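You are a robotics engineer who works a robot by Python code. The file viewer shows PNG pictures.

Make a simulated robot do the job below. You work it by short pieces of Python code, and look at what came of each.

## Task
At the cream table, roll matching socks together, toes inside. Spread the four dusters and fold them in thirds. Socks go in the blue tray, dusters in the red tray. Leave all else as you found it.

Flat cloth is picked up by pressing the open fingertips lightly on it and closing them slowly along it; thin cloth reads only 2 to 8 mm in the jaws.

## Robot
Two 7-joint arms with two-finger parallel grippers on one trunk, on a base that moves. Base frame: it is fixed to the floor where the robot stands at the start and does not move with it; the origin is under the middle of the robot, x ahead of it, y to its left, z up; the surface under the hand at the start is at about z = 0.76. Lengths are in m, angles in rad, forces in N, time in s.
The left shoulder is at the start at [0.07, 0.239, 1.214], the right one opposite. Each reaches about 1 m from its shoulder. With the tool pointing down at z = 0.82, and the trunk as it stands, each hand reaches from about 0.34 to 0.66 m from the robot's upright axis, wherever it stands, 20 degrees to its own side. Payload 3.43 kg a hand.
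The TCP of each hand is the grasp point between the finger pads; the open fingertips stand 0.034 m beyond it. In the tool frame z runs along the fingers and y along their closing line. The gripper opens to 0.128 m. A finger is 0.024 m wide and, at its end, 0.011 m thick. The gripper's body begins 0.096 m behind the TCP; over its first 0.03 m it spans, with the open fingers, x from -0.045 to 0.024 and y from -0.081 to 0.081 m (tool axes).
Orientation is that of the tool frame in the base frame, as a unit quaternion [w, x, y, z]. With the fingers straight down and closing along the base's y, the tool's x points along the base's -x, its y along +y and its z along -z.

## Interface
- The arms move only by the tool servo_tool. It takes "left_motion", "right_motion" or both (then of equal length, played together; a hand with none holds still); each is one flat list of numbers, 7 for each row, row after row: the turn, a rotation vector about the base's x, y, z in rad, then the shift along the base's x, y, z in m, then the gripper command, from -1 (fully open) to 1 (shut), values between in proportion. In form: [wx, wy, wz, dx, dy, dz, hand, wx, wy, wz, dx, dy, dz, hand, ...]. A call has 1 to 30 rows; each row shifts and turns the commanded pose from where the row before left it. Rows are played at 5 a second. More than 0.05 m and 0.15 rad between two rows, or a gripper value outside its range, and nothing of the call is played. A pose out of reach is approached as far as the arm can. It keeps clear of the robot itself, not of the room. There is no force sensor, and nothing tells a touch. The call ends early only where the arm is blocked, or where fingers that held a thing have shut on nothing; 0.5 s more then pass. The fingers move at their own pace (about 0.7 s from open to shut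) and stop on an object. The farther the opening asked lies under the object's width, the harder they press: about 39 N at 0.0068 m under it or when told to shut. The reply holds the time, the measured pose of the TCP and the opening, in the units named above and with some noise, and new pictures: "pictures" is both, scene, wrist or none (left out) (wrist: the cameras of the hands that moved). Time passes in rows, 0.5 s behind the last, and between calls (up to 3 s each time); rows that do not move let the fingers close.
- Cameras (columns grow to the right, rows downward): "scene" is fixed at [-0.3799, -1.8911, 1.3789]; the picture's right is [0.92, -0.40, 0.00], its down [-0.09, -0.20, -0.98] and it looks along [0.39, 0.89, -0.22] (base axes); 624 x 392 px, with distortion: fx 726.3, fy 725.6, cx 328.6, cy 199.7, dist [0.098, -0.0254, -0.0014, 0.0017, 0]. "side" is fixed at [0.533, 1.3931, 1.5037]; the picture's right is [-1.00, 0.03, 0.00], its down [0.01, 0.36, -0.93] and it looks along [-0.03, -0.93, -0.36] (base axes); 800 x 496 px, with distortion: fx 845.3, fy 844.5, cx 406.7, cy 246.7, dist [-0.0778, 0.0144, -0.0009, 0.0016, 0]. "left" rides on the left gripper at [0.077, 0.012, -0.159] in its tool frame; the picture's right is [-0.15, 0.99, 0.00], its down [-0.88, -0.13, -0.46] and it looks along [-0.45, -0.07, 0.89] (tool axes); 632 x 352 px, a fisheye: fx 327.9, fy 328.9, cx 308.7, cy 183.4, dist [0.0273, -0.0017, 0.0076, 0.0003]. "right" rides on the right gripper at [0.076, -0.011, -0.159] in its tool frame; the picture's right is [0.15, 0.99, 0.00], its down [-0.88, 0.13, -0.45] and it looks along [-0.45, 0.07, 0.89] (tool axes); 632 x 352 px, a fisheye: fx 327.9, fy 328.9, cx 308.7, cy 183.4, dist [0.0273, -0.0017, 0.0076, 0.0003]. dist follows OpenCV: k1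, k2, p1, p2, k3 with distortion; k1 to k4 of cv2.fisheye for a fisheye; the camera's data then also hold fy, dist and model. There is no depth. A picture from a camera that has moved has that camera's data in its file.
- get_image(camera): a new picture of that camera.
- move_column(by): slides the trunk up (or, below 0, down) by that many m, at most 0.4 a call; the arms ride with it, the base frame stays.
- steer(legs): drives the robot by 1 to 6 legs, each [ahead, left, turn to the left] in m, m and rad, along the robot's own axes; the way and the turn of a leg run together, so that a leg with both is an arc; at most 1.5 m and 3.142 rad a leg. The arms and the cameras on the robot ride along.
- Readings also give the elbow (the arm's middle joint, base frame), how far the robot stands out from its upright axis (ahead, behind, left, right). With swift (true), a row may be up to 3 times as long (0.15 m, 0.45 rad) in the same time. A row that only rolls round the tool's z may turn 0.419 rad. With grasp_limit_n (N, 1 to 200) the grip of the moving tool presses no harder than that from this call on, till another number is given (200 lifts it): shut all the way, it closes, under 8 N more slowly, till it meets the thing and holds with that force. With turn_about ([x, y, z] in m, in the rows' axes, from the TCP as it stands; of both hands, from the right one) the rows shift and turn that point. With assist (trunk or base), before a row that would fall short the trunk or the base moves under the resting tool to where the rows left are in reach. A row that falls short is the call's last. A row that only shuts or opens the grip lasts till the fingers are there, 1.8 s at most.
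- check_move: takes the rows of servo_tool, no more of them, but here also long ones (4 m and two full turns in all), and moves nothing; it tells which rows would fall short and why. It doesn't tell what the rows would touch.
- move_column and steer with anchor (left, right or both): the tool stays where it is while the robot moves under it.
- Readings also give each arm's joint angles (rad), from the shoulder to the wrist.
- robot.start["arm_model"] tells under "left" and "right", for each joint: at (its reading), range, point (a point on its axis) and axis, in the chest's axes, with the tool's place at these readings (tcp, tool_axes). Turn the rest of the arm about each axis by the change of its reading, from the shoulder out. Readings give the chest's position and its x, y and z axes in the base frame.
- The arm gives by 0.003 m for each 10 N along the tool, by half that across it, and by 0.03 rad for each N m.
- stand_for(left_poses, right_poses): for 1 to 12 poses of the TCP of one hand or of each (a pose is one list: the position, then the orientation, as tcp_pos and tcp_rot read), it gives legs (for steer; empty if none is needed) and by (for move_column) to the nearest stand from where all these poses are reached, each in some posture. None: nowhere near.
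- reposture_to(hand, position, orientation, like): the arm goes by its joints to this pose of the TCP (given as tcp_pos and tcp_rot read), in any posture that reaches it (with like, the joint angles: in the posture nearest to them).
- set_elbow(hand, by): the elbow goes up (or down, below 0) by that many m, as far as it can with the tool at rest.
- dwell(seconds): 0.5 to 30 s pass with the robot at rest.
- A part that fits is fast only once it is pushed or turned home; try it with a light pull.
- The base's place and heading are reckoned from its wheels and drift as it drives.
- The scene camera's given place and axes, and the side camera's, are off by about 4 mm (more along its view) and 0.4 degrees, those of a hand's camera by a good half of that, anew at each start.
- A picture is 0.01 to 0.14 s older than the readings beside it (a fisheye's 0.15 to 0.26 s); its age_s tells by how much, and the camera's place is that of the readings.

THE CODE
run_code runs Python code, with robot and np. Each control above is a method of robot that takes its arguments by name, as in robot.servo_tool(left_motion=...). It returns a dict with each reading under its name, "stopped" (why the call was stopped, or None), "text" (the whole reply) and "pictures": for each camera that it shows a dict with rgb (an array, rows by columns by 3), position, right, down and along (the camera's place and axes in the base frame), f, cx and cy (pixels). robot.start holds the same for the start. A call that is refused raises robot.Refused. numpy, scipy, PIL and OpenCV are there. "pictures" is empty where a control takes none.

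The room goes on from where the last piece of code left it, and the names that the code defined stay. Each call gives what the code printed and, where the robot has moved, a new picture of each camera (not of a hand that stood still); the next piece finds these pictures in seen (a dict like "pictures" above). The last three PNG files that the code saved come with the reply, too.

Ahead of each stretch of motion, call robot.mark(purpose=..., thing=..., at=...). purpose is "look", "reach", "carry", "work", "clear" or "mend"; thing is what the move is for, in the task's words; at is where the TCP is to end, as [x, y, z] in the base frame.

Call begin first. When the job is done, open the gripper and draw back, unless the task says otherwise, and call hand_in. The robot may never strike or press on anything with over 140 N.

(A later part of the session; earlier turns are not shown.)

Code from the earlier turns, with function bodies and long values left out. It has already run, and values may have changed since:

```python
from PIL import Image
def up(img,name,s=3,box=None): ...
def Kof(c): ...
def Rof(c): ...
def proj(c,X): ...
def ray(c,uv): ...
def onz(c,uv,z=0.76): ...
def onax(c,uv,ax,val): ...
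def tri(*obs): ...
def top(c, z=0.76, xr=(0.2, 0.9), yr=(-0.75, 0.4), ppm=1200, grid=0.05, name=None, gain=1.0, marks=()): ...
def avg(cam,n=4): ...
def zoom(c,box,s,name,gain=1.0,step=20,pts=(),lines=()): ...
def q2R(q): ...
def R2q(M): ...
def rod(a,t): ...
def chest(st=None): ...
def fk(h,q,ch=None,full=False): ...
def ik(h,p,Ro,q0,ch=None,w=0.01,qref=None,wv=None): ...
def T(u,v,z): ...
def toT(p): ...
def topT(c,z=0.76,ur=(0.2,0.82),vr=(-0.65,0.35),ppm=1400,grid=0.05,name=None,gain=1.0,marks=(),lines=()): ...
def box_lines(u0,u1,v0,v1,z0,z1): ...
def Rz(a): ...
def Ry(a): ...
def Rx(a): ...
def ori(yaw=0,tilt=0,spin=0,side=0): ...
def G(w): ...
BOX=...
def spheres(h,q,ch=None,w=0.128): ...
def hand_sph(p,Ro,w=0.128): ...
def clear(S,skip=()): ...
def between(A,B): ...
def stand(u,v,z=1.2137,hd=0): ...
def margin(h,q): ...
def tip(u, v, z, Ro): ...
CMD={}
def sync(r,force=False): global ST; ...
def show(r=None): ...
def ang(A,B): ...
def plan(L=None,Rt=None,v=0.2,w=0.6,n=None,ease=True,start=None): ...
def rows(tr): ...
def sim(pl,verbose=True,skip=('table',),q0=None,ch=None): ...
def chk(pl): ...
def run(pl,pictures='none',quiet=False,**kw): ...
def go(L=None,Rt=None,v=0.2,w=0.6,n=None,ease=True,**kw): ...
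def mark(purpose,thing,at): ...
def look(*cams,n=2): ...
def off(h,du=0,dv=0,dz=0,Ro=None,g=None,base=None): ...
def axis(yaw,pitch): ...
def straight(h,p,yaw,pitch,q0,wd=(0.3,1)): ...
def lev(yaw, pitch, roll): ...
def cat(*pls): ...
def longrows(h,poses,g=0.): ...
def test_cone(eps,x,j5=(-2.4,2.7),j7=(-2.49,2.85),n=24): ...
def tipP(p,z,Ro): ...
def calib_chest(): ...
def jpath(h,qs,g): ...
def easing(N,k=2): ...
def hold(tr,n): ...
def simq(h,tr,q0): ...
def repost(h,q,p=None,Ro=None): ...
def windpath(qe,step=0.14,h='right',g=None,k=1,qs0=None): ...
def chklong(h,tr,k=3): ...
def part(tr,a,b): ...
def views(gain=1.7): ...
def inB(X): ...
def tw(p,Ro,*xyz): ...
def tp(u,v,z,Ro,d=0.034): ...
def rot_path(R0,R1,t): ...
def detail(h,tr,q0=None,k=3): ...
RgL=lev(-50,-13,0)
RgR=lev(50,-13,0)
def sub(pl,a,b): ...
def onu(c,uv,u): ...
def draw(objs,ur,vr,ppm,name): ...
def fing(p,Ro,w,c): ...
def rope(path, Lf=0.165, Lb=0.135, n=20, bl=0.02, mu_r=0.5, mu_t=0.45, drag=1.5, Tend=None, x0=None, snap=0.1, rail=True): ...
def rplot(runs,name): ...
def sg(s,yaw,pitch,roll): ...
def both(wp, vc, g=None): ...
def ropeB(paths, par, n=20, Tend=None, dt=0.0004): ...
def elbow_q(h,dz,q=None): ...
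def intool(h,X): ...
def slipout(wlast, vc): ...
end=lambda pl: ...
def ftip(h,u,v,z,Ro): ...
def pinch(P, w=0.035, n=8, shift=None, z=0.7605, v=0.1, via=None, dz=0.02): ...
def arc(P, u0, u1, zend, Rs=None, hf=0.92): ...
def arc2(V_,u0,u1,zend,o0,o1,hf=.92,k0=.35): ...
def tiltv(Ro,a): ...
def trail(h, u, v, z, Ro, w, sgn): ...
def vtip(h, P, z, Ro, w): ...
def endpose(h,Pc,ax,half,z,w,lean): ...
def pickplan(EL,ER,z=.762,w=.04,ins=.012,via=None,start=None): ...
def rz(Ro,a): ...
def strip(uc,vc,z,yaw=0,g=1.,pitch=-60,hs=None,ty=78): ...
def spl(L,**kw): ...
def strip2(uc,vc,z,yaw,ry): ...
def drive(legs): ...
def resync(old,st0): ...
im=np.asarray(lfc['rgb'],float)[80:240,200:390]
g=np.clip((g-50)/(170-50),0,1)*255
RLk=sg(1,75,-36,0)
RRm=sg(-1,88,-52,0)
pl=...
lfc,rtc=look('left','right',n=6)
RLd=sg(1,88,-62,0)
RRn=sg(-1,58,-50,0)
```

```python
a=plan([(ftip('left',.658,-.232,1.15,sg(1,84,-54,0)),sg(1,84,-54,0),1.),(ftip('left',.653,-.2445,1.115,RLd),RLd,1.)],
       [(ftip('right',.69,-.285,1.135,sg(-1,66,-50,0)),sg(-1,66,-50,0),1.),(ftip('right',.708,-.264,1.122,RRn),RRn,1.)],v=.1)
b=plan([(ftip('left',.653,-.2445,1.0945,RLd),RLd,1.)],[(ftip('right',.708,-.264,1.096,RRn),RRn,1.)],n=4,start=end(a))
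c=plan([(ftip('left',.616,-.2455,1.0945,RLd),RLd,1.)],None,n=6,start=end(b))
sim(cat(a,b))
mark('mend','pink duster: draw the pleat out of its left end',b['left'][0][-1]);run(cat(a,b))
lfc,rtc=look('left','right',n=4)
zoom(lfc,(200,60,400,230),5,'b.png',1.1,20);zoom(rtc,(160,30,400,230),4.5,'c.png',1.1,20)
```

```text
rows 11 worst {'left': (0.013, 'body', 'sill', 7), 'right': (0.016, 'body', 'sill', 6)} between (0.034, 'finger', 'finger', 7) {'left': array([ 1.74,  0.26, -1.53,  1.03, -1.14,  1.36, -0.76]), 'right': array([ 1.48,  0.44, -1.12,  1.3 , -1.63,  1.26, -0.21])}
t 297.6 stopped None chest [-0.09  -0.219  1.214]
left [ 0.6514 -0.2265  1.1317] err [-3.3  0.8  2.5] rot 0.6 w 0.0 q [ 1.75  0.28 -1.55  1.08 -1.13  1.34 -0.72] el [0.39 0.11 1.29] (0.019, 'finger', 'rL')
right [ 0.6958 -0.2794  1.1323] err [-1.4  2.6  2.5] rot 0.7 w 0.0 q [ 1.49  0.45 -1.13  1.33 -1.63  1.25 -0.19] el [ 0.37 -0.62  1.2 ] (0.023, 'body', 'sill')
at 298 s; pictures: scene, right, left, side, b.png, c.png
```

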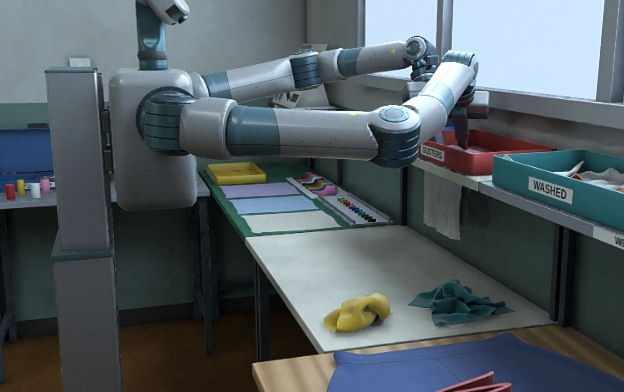

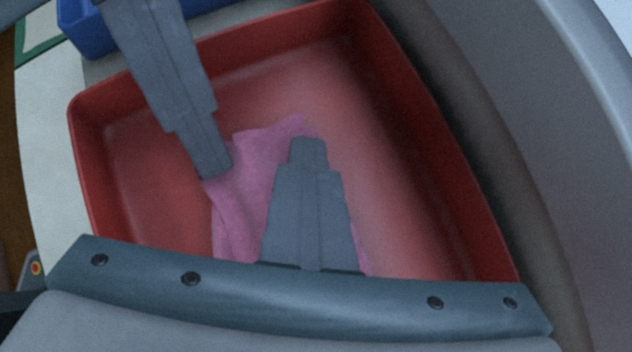

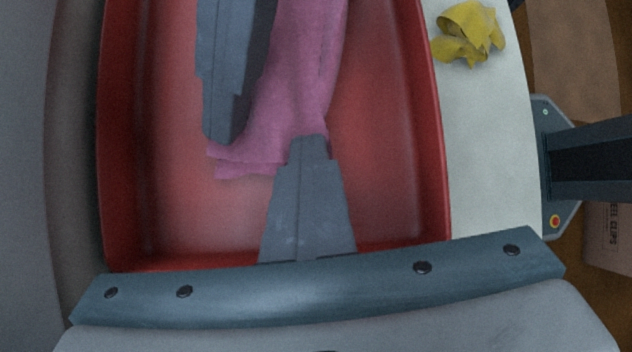

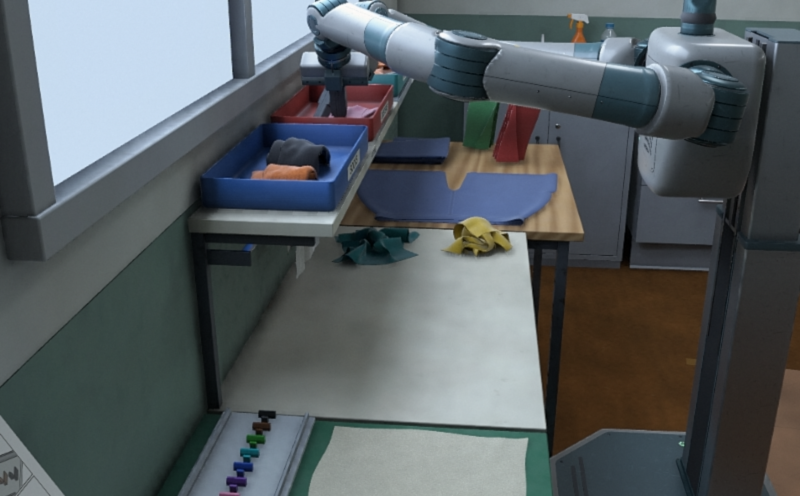

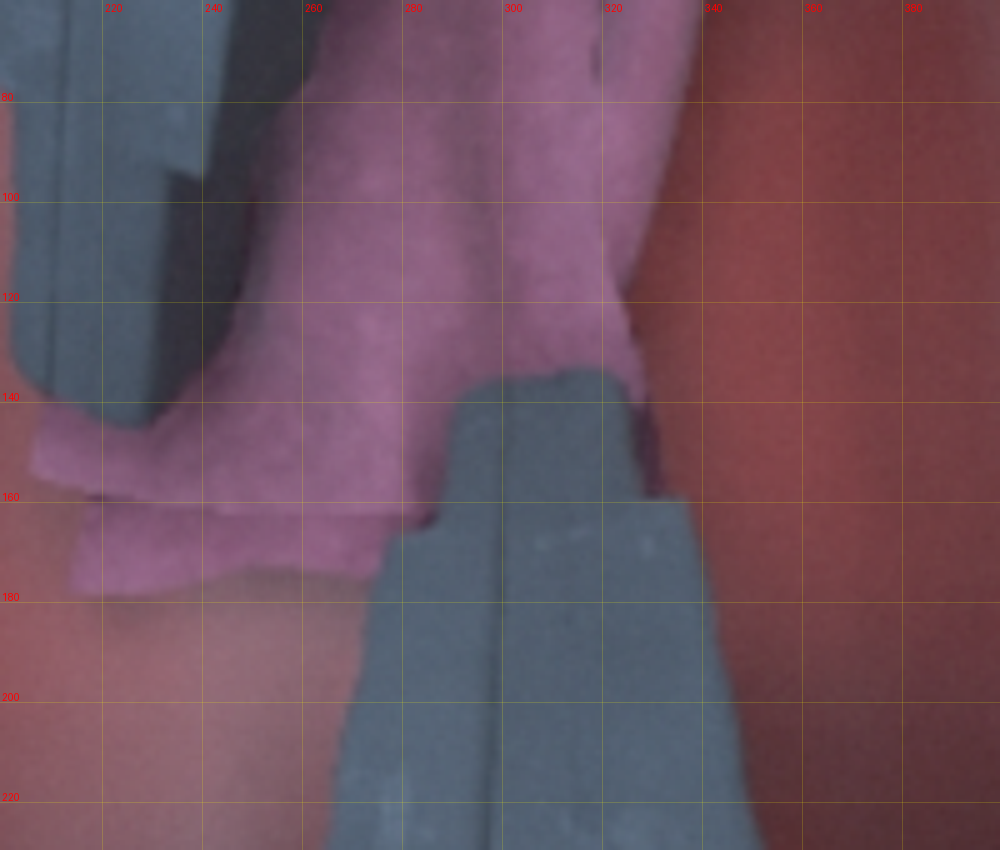

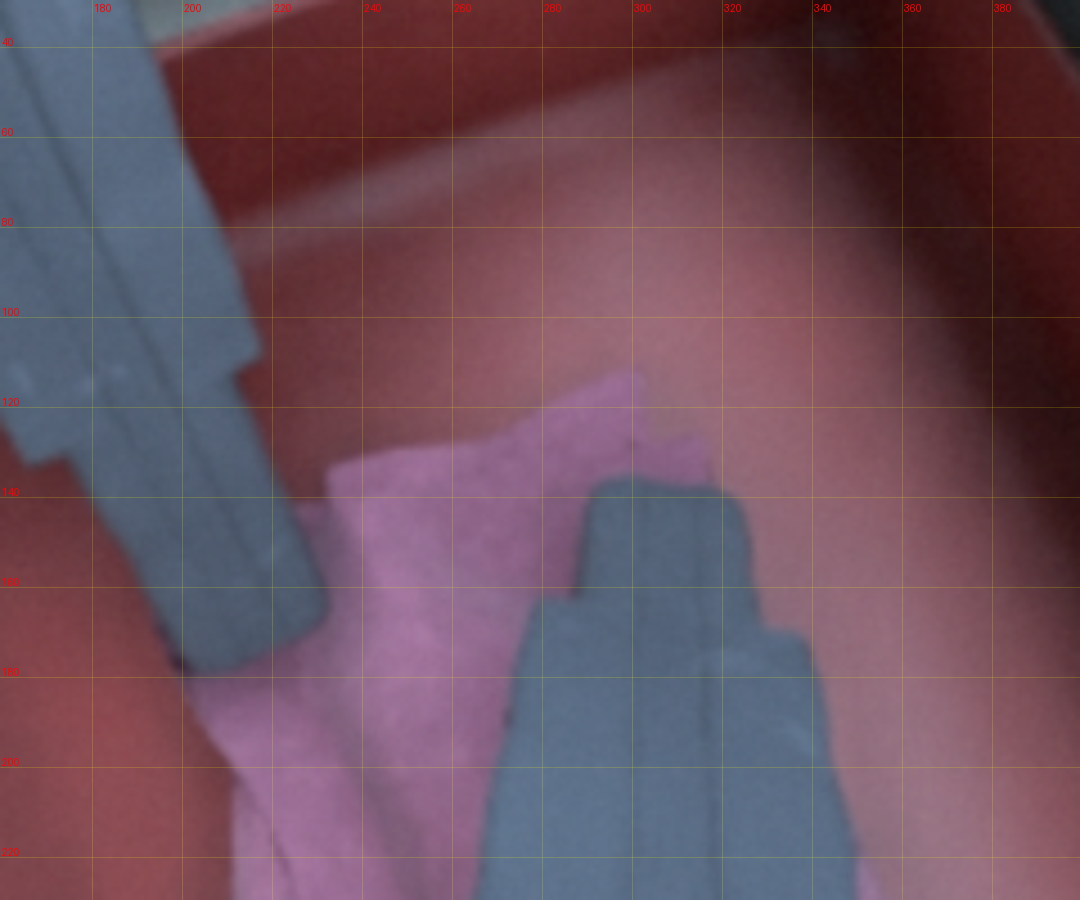

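```python
c=plan([(ftip('left',.648,-.2455,1.0935,RLd),RLd,1.),(ftip('left',.617,-.247,1.0935,RLd),RLd,1.)],None,n=7)
sim(c);run(c)
lfc,rtc=look('left','right',n=4)
zoom(lfc,(150,0,400,230),4,'b.png',1.1,20);zoom(rtc,(120,30,400,250),4,'c.png',1.1,20)
topT(lfc,1.102,(.57,.78),(-.4,-.19),4000,.02,'a.png')
```

```text
rows 7 worst {'left': (0.014, 'body', 'sill', 1)} between (0.03, 'finger', 'finger', 1) {'left': array([ 1.75,  0.33, -1.56,  1.23, -1.14,  1.3 , -0.64])}
t 299.5 stopped None chest [-0.09  -0.219  1.214]
left [ 0.6165 -0.2283  1.1313] err [-2.1  1.4  3.1] rot 0.7 w 0.0 q [ 1.76  0.35 -1.56  1.27 -1.15  1.29 -0.61] el [0.38 0.13 1.3 ] (0.01, 'finger', 'rF')
right [ 0.6956 -0.2791  1.132 ] err [-1.6  3.   2.2] rot 0.8 w 0.0 q [ 1.49  0.45 -1.13  1.33 -1.62  1.25 -0.2 ] el [ 0.37 -0.62  1.2 ] (0.023, 'body', 'sill')
at 299 s; pictures: scene, left, side, b.png, c.png, a.png
```

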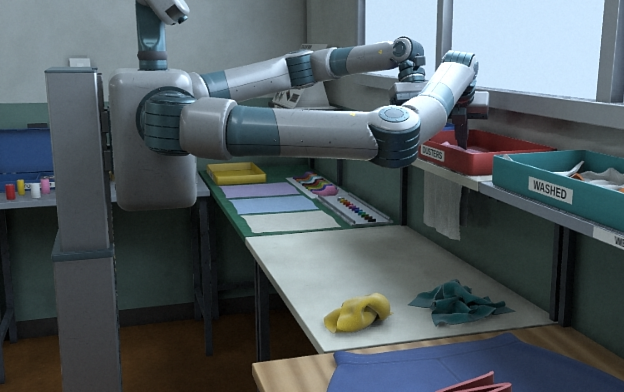

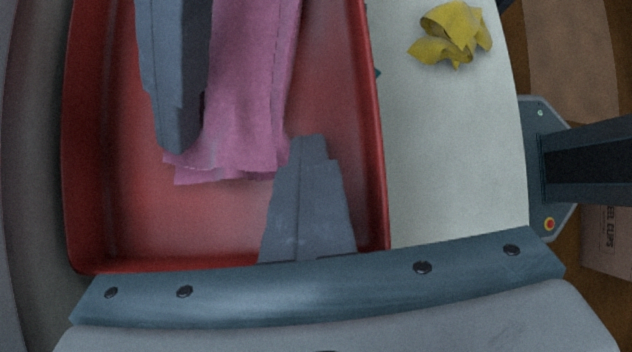

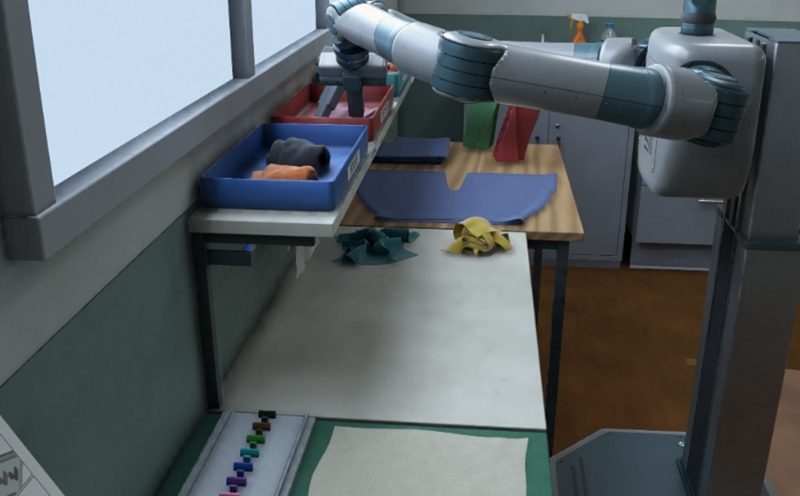

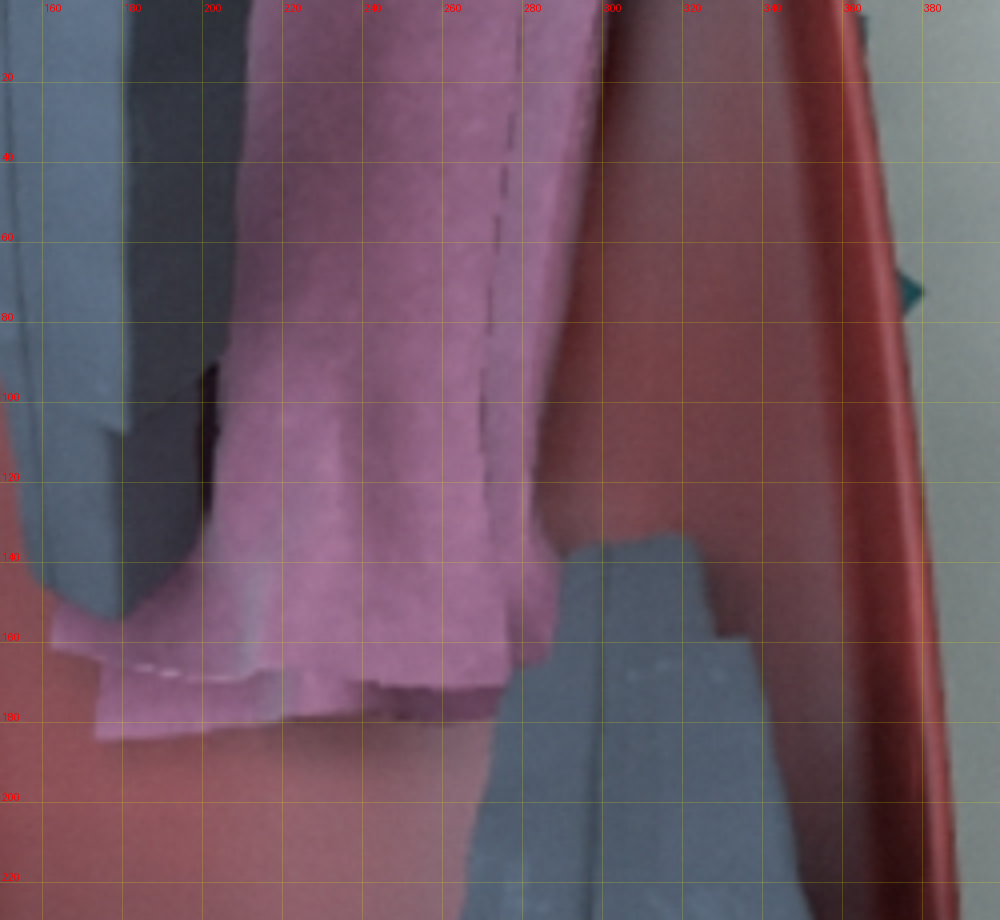

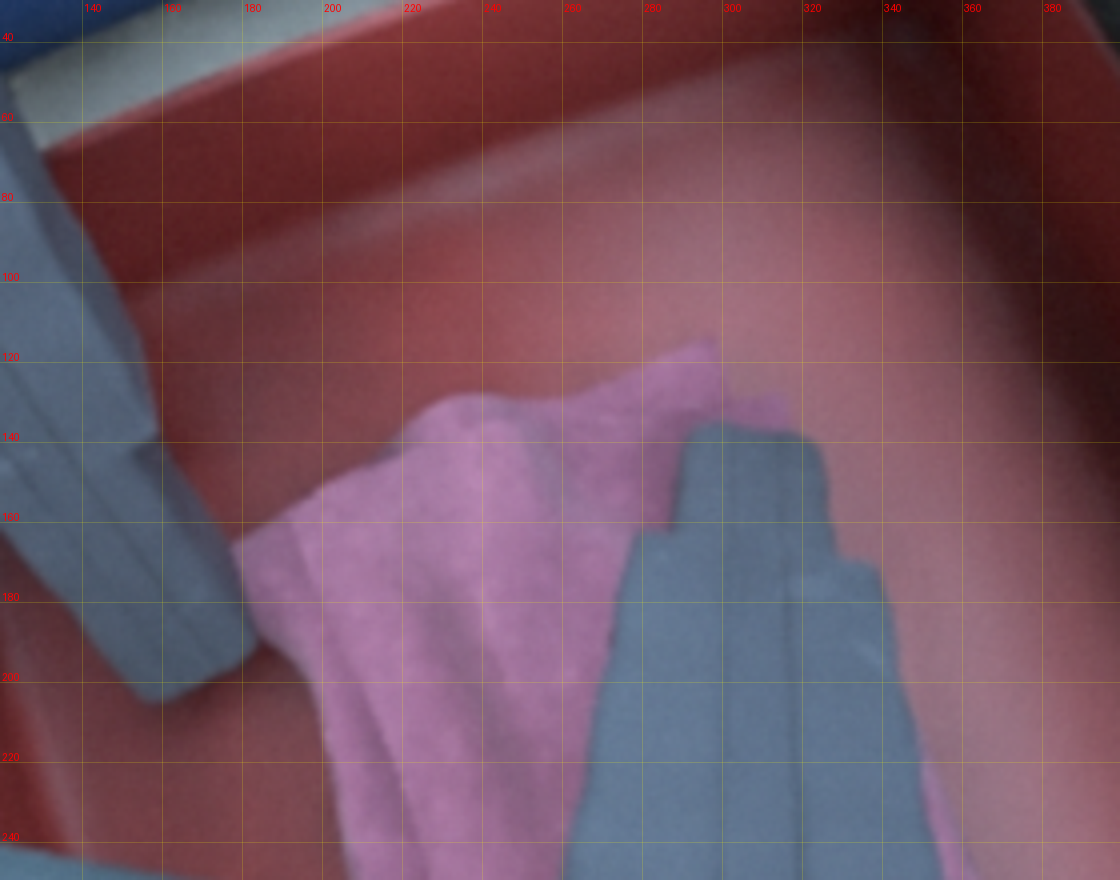

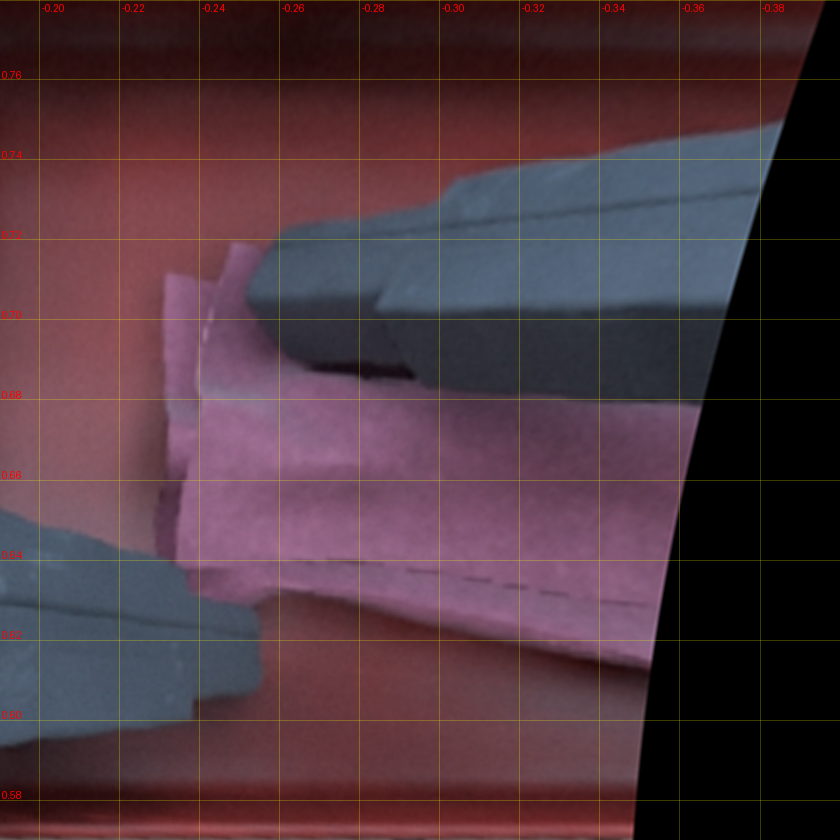

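```python
RLk=sg(1,80,-40,0)
pl=plan([off('left',dz=.025),(tp(.635,-.225,1.155,sg(1,84,-52,0)),sg(1,84,-52,0),G(.05)),(tp(.655,-.185,1.178,RLk),RLk,G(.08))],None,v=.12)
sim(pl)
mark('clear','pink duster',pl['left'][0][-1]);run(pl)
lfc,rtc=look('left','right',n=6)
zoom(lfc,(220,60,400,200),6,'b.png',1.1,20);zoom(rtc,(120,70,400,250),4,'c.png',1.1,20)
topT(lfc,1.102,(.57,.78),(-.5,-.19),3600,.02,'a.png')
```

```text
rows 6 worst {'left': (0.017, 'finger', 'rF', 1)} between (0.047, 'finger', 'finger', 1) {'left': array([ 1.68,  0.54, -1.38,  1.26, -1.01,  1.14, -0.71])}
t 302.1 stopped None chest [-0.09  -0.219  1.214]
left [ 0.6481 -0.1603  1.2005] err [-2.3 -1.   0.6] rot 0.4 w 0.0796 q [ 1.68  0.56 -1.36  1.31 -1.03  1.13 -0.67] el [0.35 0.22 1.26] (0.043, 'body', 'sill')
right [ 0.6958 -0.2789  1.132 ] err [-1.4  3.2  2.2] rot 0.7 w 0.0 q [ 1.49  0.45 -1.13  1.33 -1.62  1.25 -0.19] el [ 0.37 -0.62  1.2 ] (0.023, 'body', 'sill')
at 302 s; pictures: scene, left, side, b.png, c.png, a.png
```

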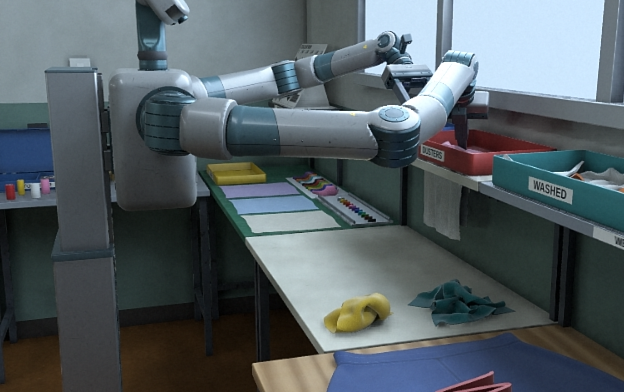

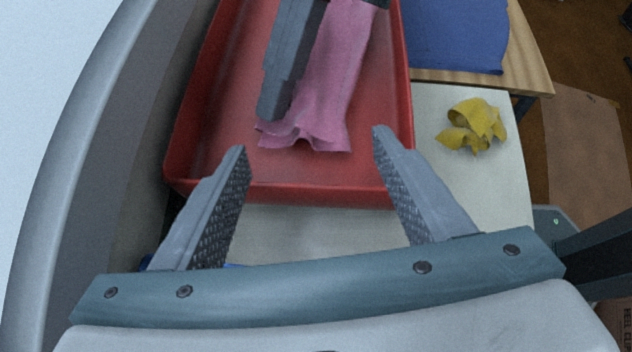

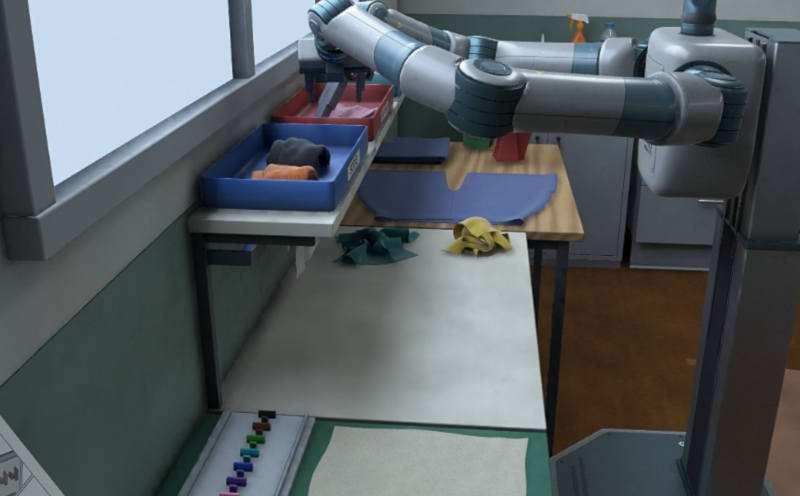

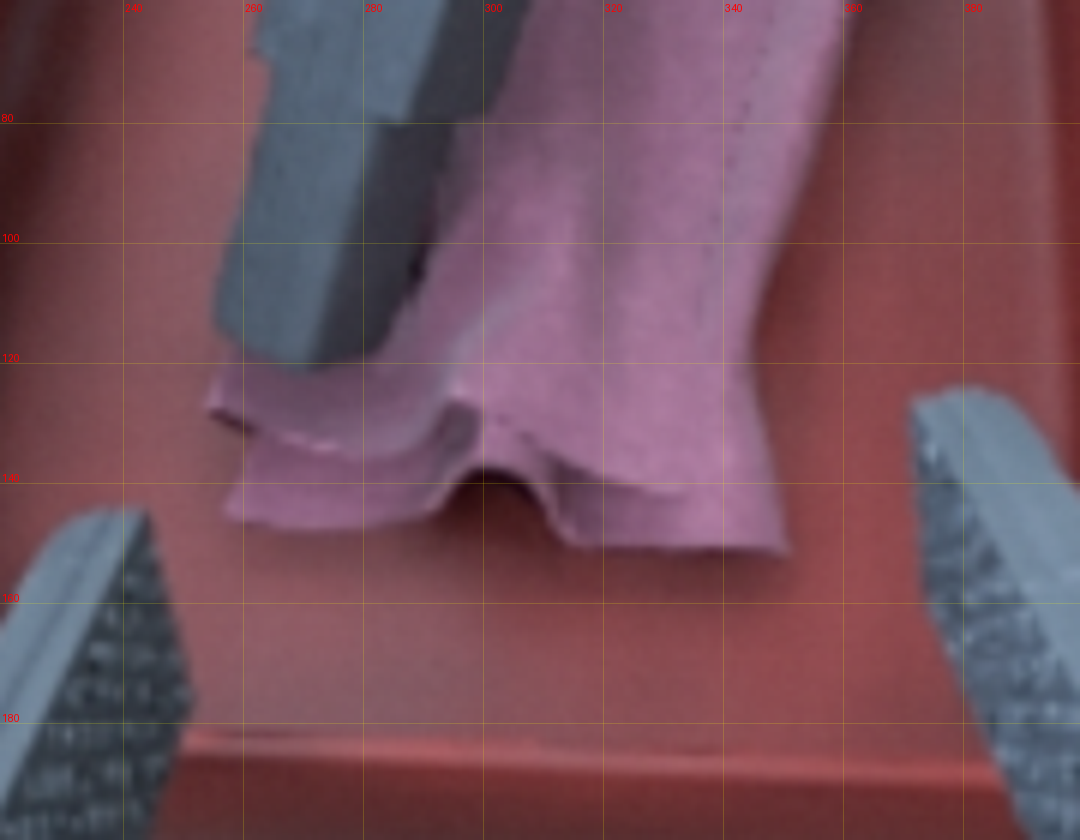

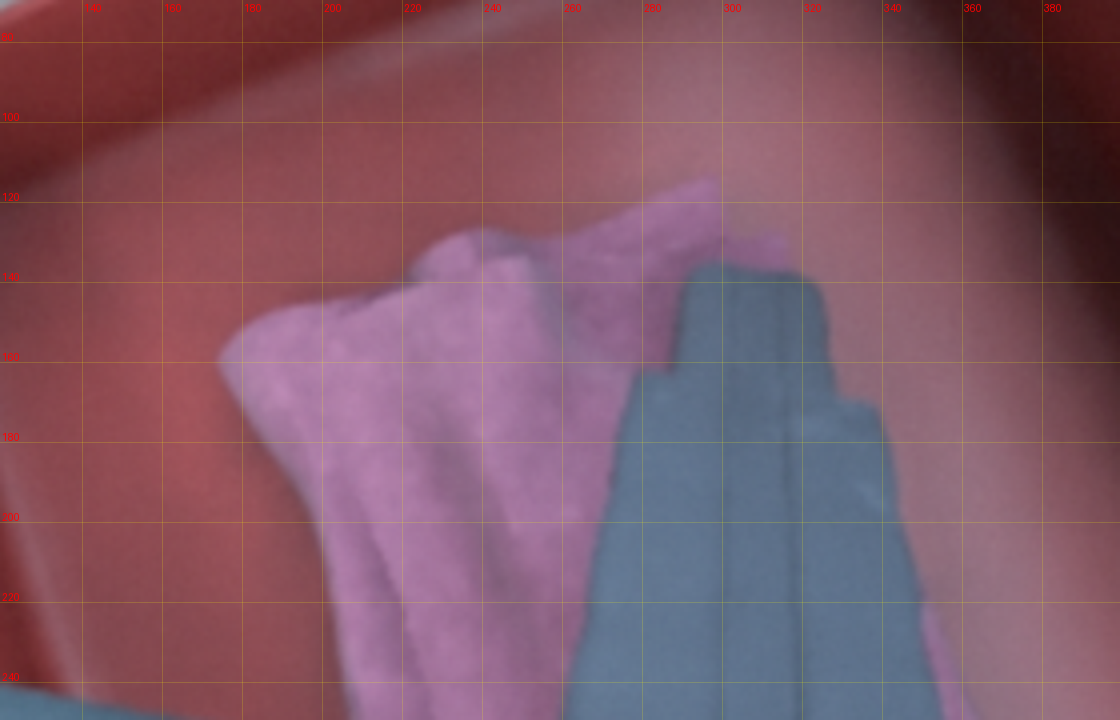

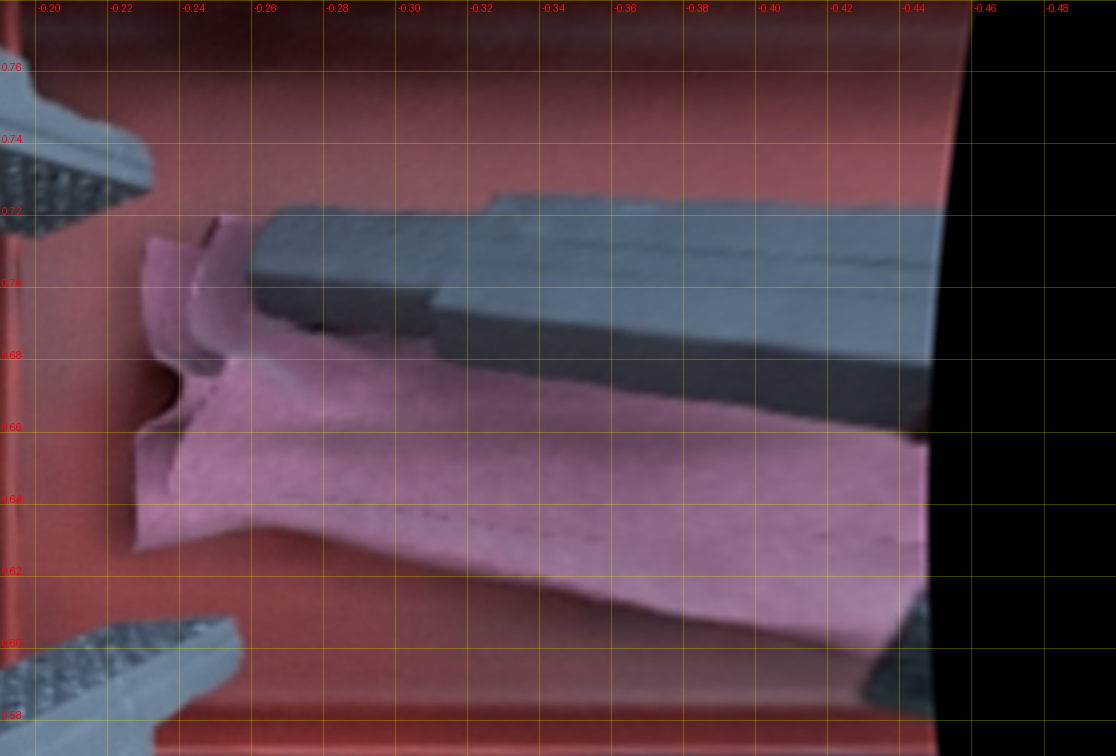

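```python
RLd=sg(1,88,-60,0)
a=plan([(ftip('left',.646,-.245,1.145,sg(1,85,-53,0)),sg(1,85,-53,0),1.),(ftip('left',.645,-.268,1.115,RLd),RLd,1.)],None,v=.1)
b=plan([(ftip('left',.645,-.268,1.0955,RLd),RLd,1.)],None,n=3,start={**CMD,**end(a)})
c=plan([(ftip('left',.619,-.267,1.0955,RLd),RLd,1.)],None,n=5,start={**CMD,**end(b)})
sim(cat(a,b,c))
mark('mend','pink duster: draw the arch flat',c['left'][0][-1]);run(cat(a,b,c))
lfc,rtc=look('left','right',n=4)
zoom(lfc,(150,0,400,230),4,'b.png',1.1,20);zoom(rtc,(120,30,400,250),4,'c.png',1.1,20)
topT(lfc,1.102,(.57,.78),(-.4,-.19),4000,.02,'a.png')
```

```text
rows 15 worst {'left': (0.019, 'finger', 'rF', 15)} between (0.013, 'finger', 'finger', 9) {'left': array([ 1.74,  0.3 , -1.53,  1.21, -1.15,  1.28, -0.64])}
t 305.6 stopped None chest [-0.09  -0.219  1.214]
left [ 0.6188 -0.2502  1.1322] err [-1.8 -1.5  2.3] rot 0.8 w 0.0 q [ 1.75  0.31 -1.54  1.25 -1.15  1.26 -0.6 ] el [0.39 0.12 1.29] (0.012, 'finger', 'rF')
right [ 0.6956 -0.279   1.1319] err [-1.6  3.1  2.1] rot 0.9 w 0.0 q [ 1.49  0.45 -1.13  1.33 -1.62  1.25 -0.2 ] el [ 0.37 -0.62  1.2 ] (0.023, 'body', 'sill')
at 306 s; pictures: scene, left, side, b.png, c.png, a.png
```

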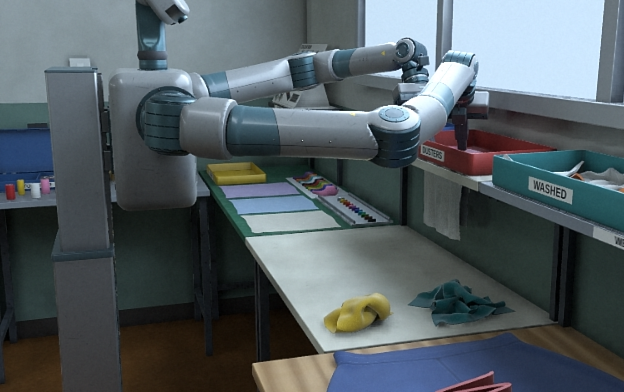

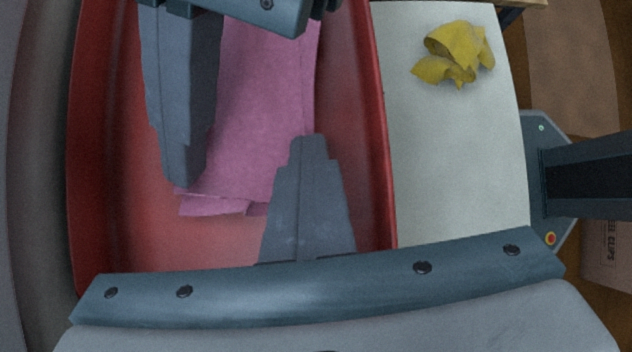

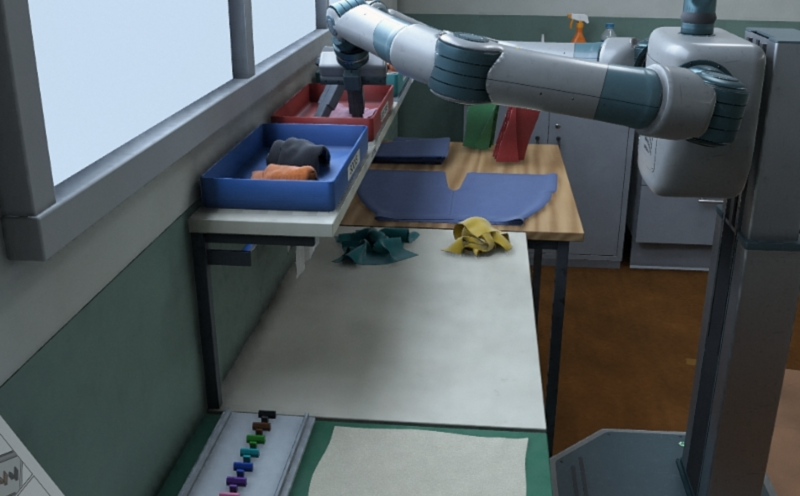

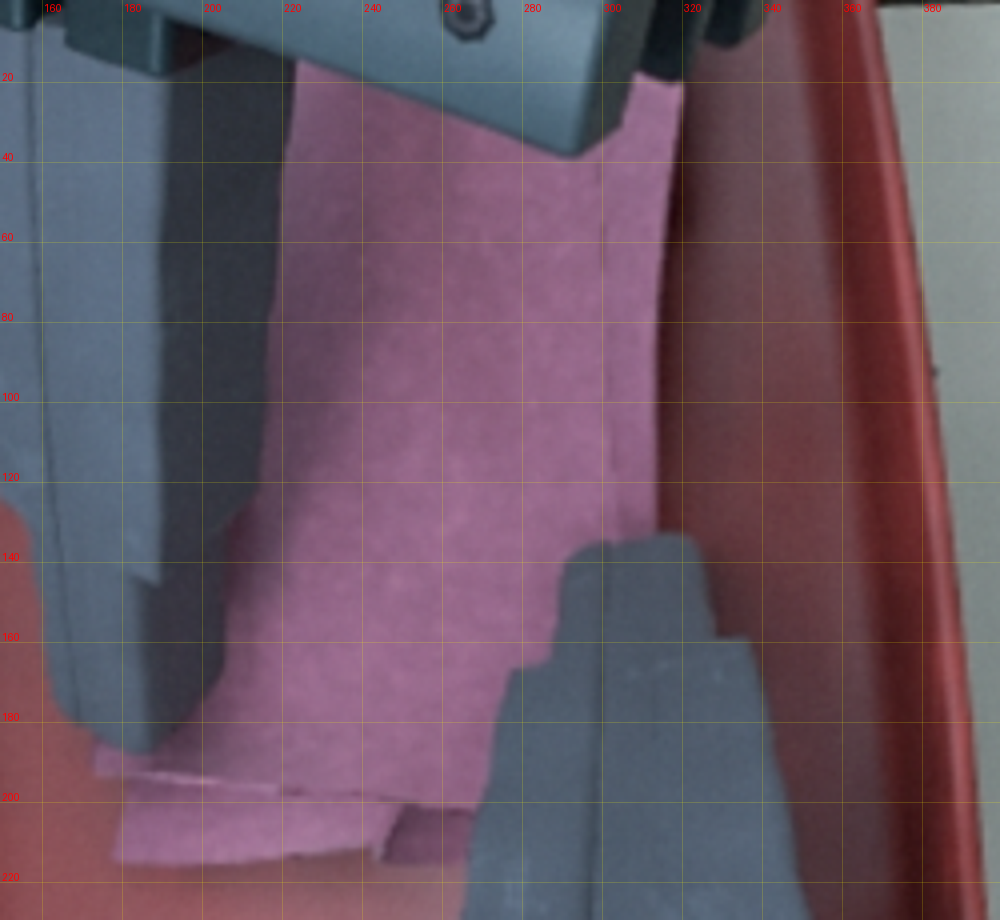

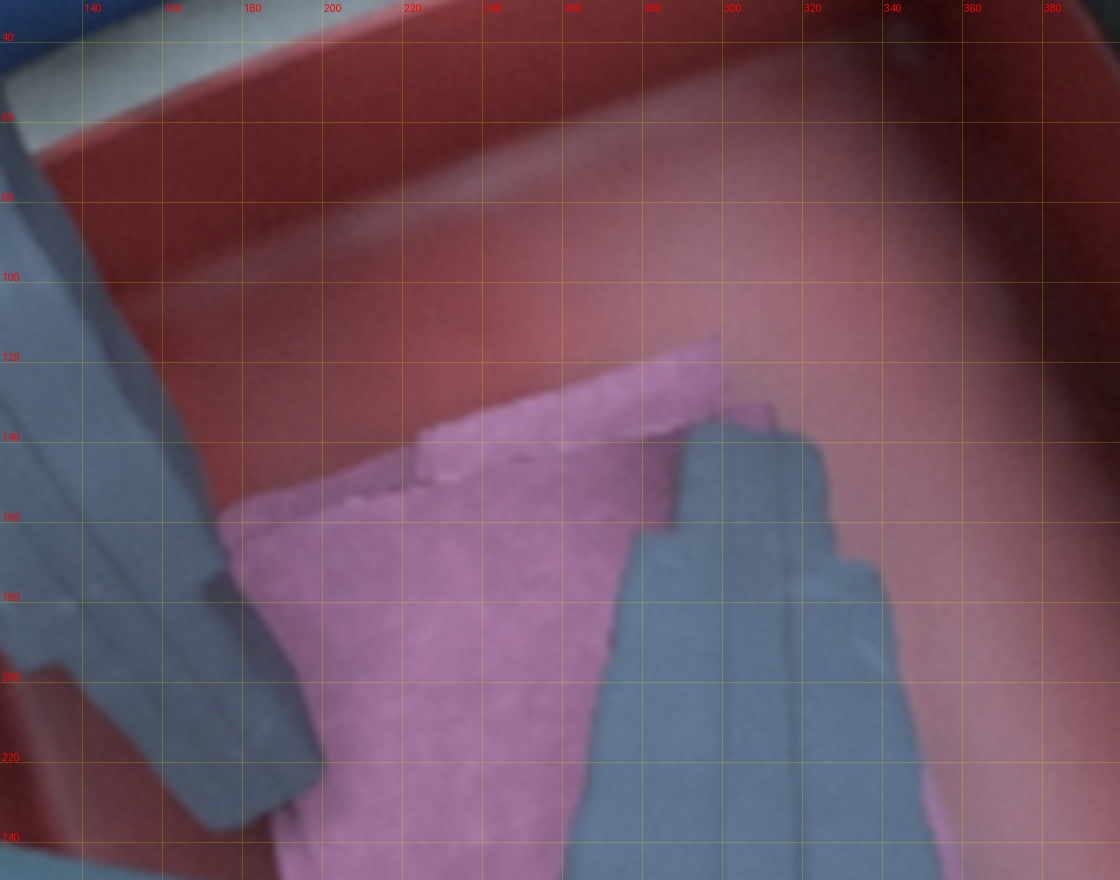

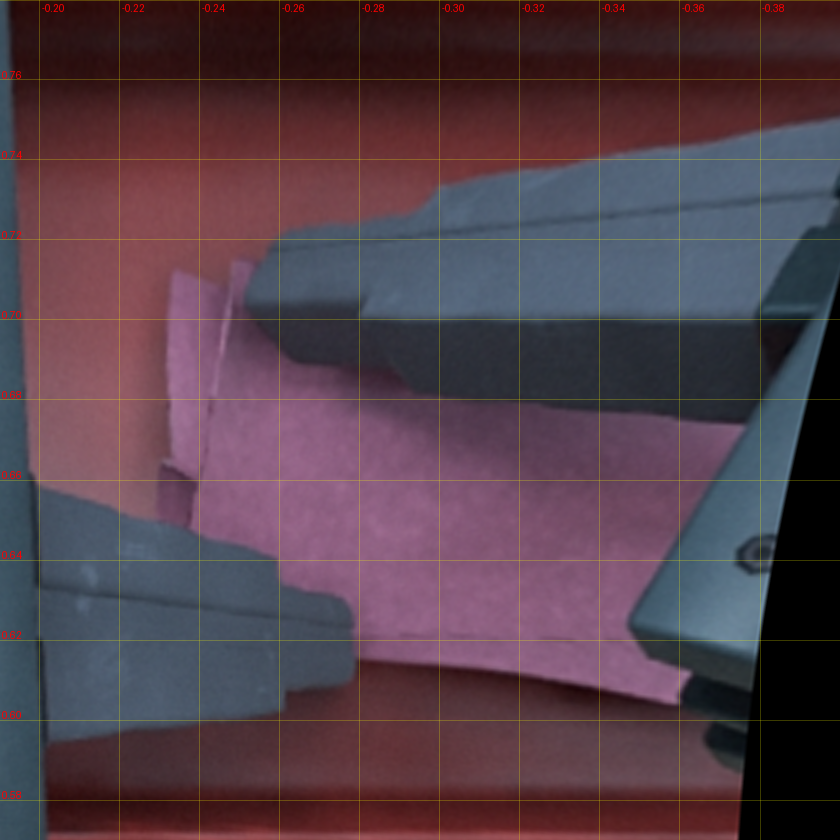

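```python
BOX['tealD']=(0.5,0.72,-0.56,-0.33,0.76,0.82)
gL=tp(.713,-.054,.873,RgL);gR=tp(.709,-.238,.870,RgR)
preL=gL-RgL[:,2]*.1;preR=gR-RgR[:,2]*.1
def P_(s,u,v,z,y,p,r=0,g=None):
    Ro=sg(s,y,p,r);return (tp(u,v,z,Ro),Ro,g)
a=plan([off('left',dz=.03),P_(1,.60,-.235,1.185,82,-55,0,G(.02))],[off('right',dz=.025,du=-.004),P_(-1,.655,-.33,1.185,60,-48,0,G(.02))],v=.15)
b=plan([P_(1,.49,-.15,1.16,70,-42,0,G(.045)),P_(1,.47,-.06,1.02,58,-25),P_(1,.56,-.005,.91,52,-14),(preL,RgL,G(.045))],
       [P_(-1,.50,-.34,1.165,58,-40,0,G(.045)),P_(-1,.475,-.335,1.02,54,-25),P_(-1,.56,-.325,.91,51,-14),(preR,RgR,G(.045))],v=.23,w=.7,start=end(a))
pl=cat(a,b);sim(pl)
for h in pl: Q=detail(h,pl[h],k=3)
```

```text
rows 23 worst {'left': (0.019, 'finger', 'rF', 1), 'right': (0.018, 'body', 'sill', 1)} between (0.036, 'finger', 'finger', 2) {'left': array([ 1.47,  0.94, -2.16,  1.52, -2.14, -0.5 ,  0.42]), 'right': array([ 0.99,  0.8 , -1.42,  1.66, -2.15, -0.  ,  0.15])}
0 [ 1.75  0.31 -1.54  1.25 -1.15  1.26 -0.6 ] el [0.39 0.12 1.29] (0.095, 'fore', 'win') (0.055, 'body', 'sill')
3 [ 1.8   0.32 -1.5   1.2  -1.11  1.31 -0.59] el [0.38 0.12 1.31] (0.094, 'fore', 'win') (0.056, 'body', 'sill')
6 [ 1.83  0.43 -1.48  1.35 -1.1   1.26 -0.48] el [0.37 0.17 1.32] (0.124, 'fore', 'win') (0.087, 'body', 'sill')
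9 [ 1.82  0.72 -1.48  1.83 -1.2   1.04 -0.19] el [0.31 0.28 1.3 ] (0.197, 'fore', 'bF') (0.109, 'body', 'bF')
12 [ 1.73  0.99 -1.5   2.13 -1.38  0.79 -0.02] el [0.23 0.36 1.26] (0.183, 'fore', 'bF') (0.091, 'body', 'bF')
15 [ 1.45  1.22 -1.59  2.26 -1.71  0.4   0.02] el [0.15 0.41 1.19] (0.169, 'fore', 'bF') (0.092, 'body', 'shelf')
18 [ 1.46  1.2  -1.98  2.07 -1.94 -0.09  0.07] el [0.16 0.41 1.18] (0.154, 'fore', 'shelf') (0.093, 'body', 'shelf')
21 [ 1.44  1.04 -2.1   1.72 -2.08 -0.4   0.27] el [0.21 0.37 1.17] (0.115, 'fore', 'shelf') (0.065, 'cam', 'shelf')
23 [ 1.47  0.94 -2.16  1.52 -2.14 -0.5   0.42] el [0.25 0.35 1.17] (0.084, 'fore', 'shelf') (0.032, 'cam', 'shelf')
0 [ 1.49  0.45 -1.13  1.33 -1.62  1.25 -0.2 ] el [ 0.37 -0.62  1.2 ] (0.074, 'fore', 'rF') (0.023, 'body', 'sill')
3 [ 1.55  0.46 -1.1   1.33 -1.58  1.31 -0.19] el [ 0.37 -0.63  1.22] (0.1, 'fore', 'win') (0.032, 'body', 'sill')
6 [ 1.55  0.61 -1.05  1.47 -1.5   1.36 -0.2 ] el [ 0.34 -0.68  1.22] (0.115, 'fore', 'teal') (0.076, 'body', 'sill')
9 [ 1.47  0.82 -0.99  1.94 -1.52  1.26  0.08] el [ 0.28 -0.76  1.2 ] (0.161, 'fore', 'teal') (0.107, 'body', 'rF')
12 [ 1.32  0.97 -0.95  2.2  -1.64  1.07  0.23] el [ 0.23 -0.8   1.17] (0.192, 'fore', 'teal') (0.107, 'body', 'rF')
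15 [ 0.96  1.06 -0.98  2.33 -2.03  0.72  0.3 ] el [ 0.17 -0.82  1.09] (0.181, 'fore', 'rF') (0.099, 'body', 'shelf')
18 [ 0.69  0.99 -1.    2.16 -2.28  0.41  0.25] el [ 0.15 -0.8   1.03] (0.134, 'fore', 'yellow') (0.095, 'body', 'shelf')
21 [ 0.8   0.87 -1.19  1.84 -2.21  0.13  0.12] el [ 0.2  -0.77  1.01] (0.064, 'fore', 'yellow') (0.048, 'body', 'yellow')
23 [ 0.99  0.8  -1.42  1.66 -2.15 -0.    0.15] el [ 0.25 -0.74  1.04] (0.058, 'fore', 'yellow') (0.037, 'cam', 'shelf')
at 306 s; pictures: none, as the robot has not moved
```

```python
mark('clear','pink duster',a['left'][0][-1]);run(a)
lf0,rt0=look('left','right',n=3)
topT(lf0,1.102,(.57,.78),(-.56,-.18),2800,.02,'a.png')
mark('reach','grey duster',gL);run(b)
sc,sd,lfc,rtc=look('scene','side','left','right',n=4)
zoom(lfc,(200,0,480,190),4,'b.png',1.5,20);zoom(rtc,(160,0,440,190),4,'c.png',1.5,20)
```

```text
t 308.0 stopped None chest [-0.09  -0.22   1.215]
left [ 0.5954 -0.2169  1.2139] err [-1.9 -1.2  1. ] rot 0.5 w 0.0203 q [ 1.85  0.44 -1.5   1.39 -1.1   1.24 -0.45] el [0.36 0.17 1.33] (0.066, 'finger', 'rF')
right [ 0.6433 -0.3475  1.2096] err [-0.4  2.2 -0.7] rot 0.6 w 0.0211 q [ 1.55  0.62 -1.04  1.49 -1.5   1.35 -0.18] el [ 0.34 -0.68  1.22] (0.071, 'finger', 'rF')
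t 313.0 stopped None chest [-0.091 -0.219  1.214]
left [0.6272 0.0454 0.9042] err [-1.9 -0.7  1.1] rot 0.5 w 0.0455 q [ 1.49  0.95 -2.18  1.55 -2.1  -0.49  0.38] el [0.25 0.35 1.17] (0.031, 'cam', 'shelf')
right [ 0.6246 -0.3349  0.8993] err [-0.5  3.1 -0.8] rot 0.5 w 0.045 q [ 0.97  0.8  -1.39  1.67 -2.12  0.    0.1 ] el [ 0.24 -0.74  1.04] (0.038, 'cam', 'shelf')
at 313 s; pictures: scene, right, left, side, a.png, b.png, c.png
```

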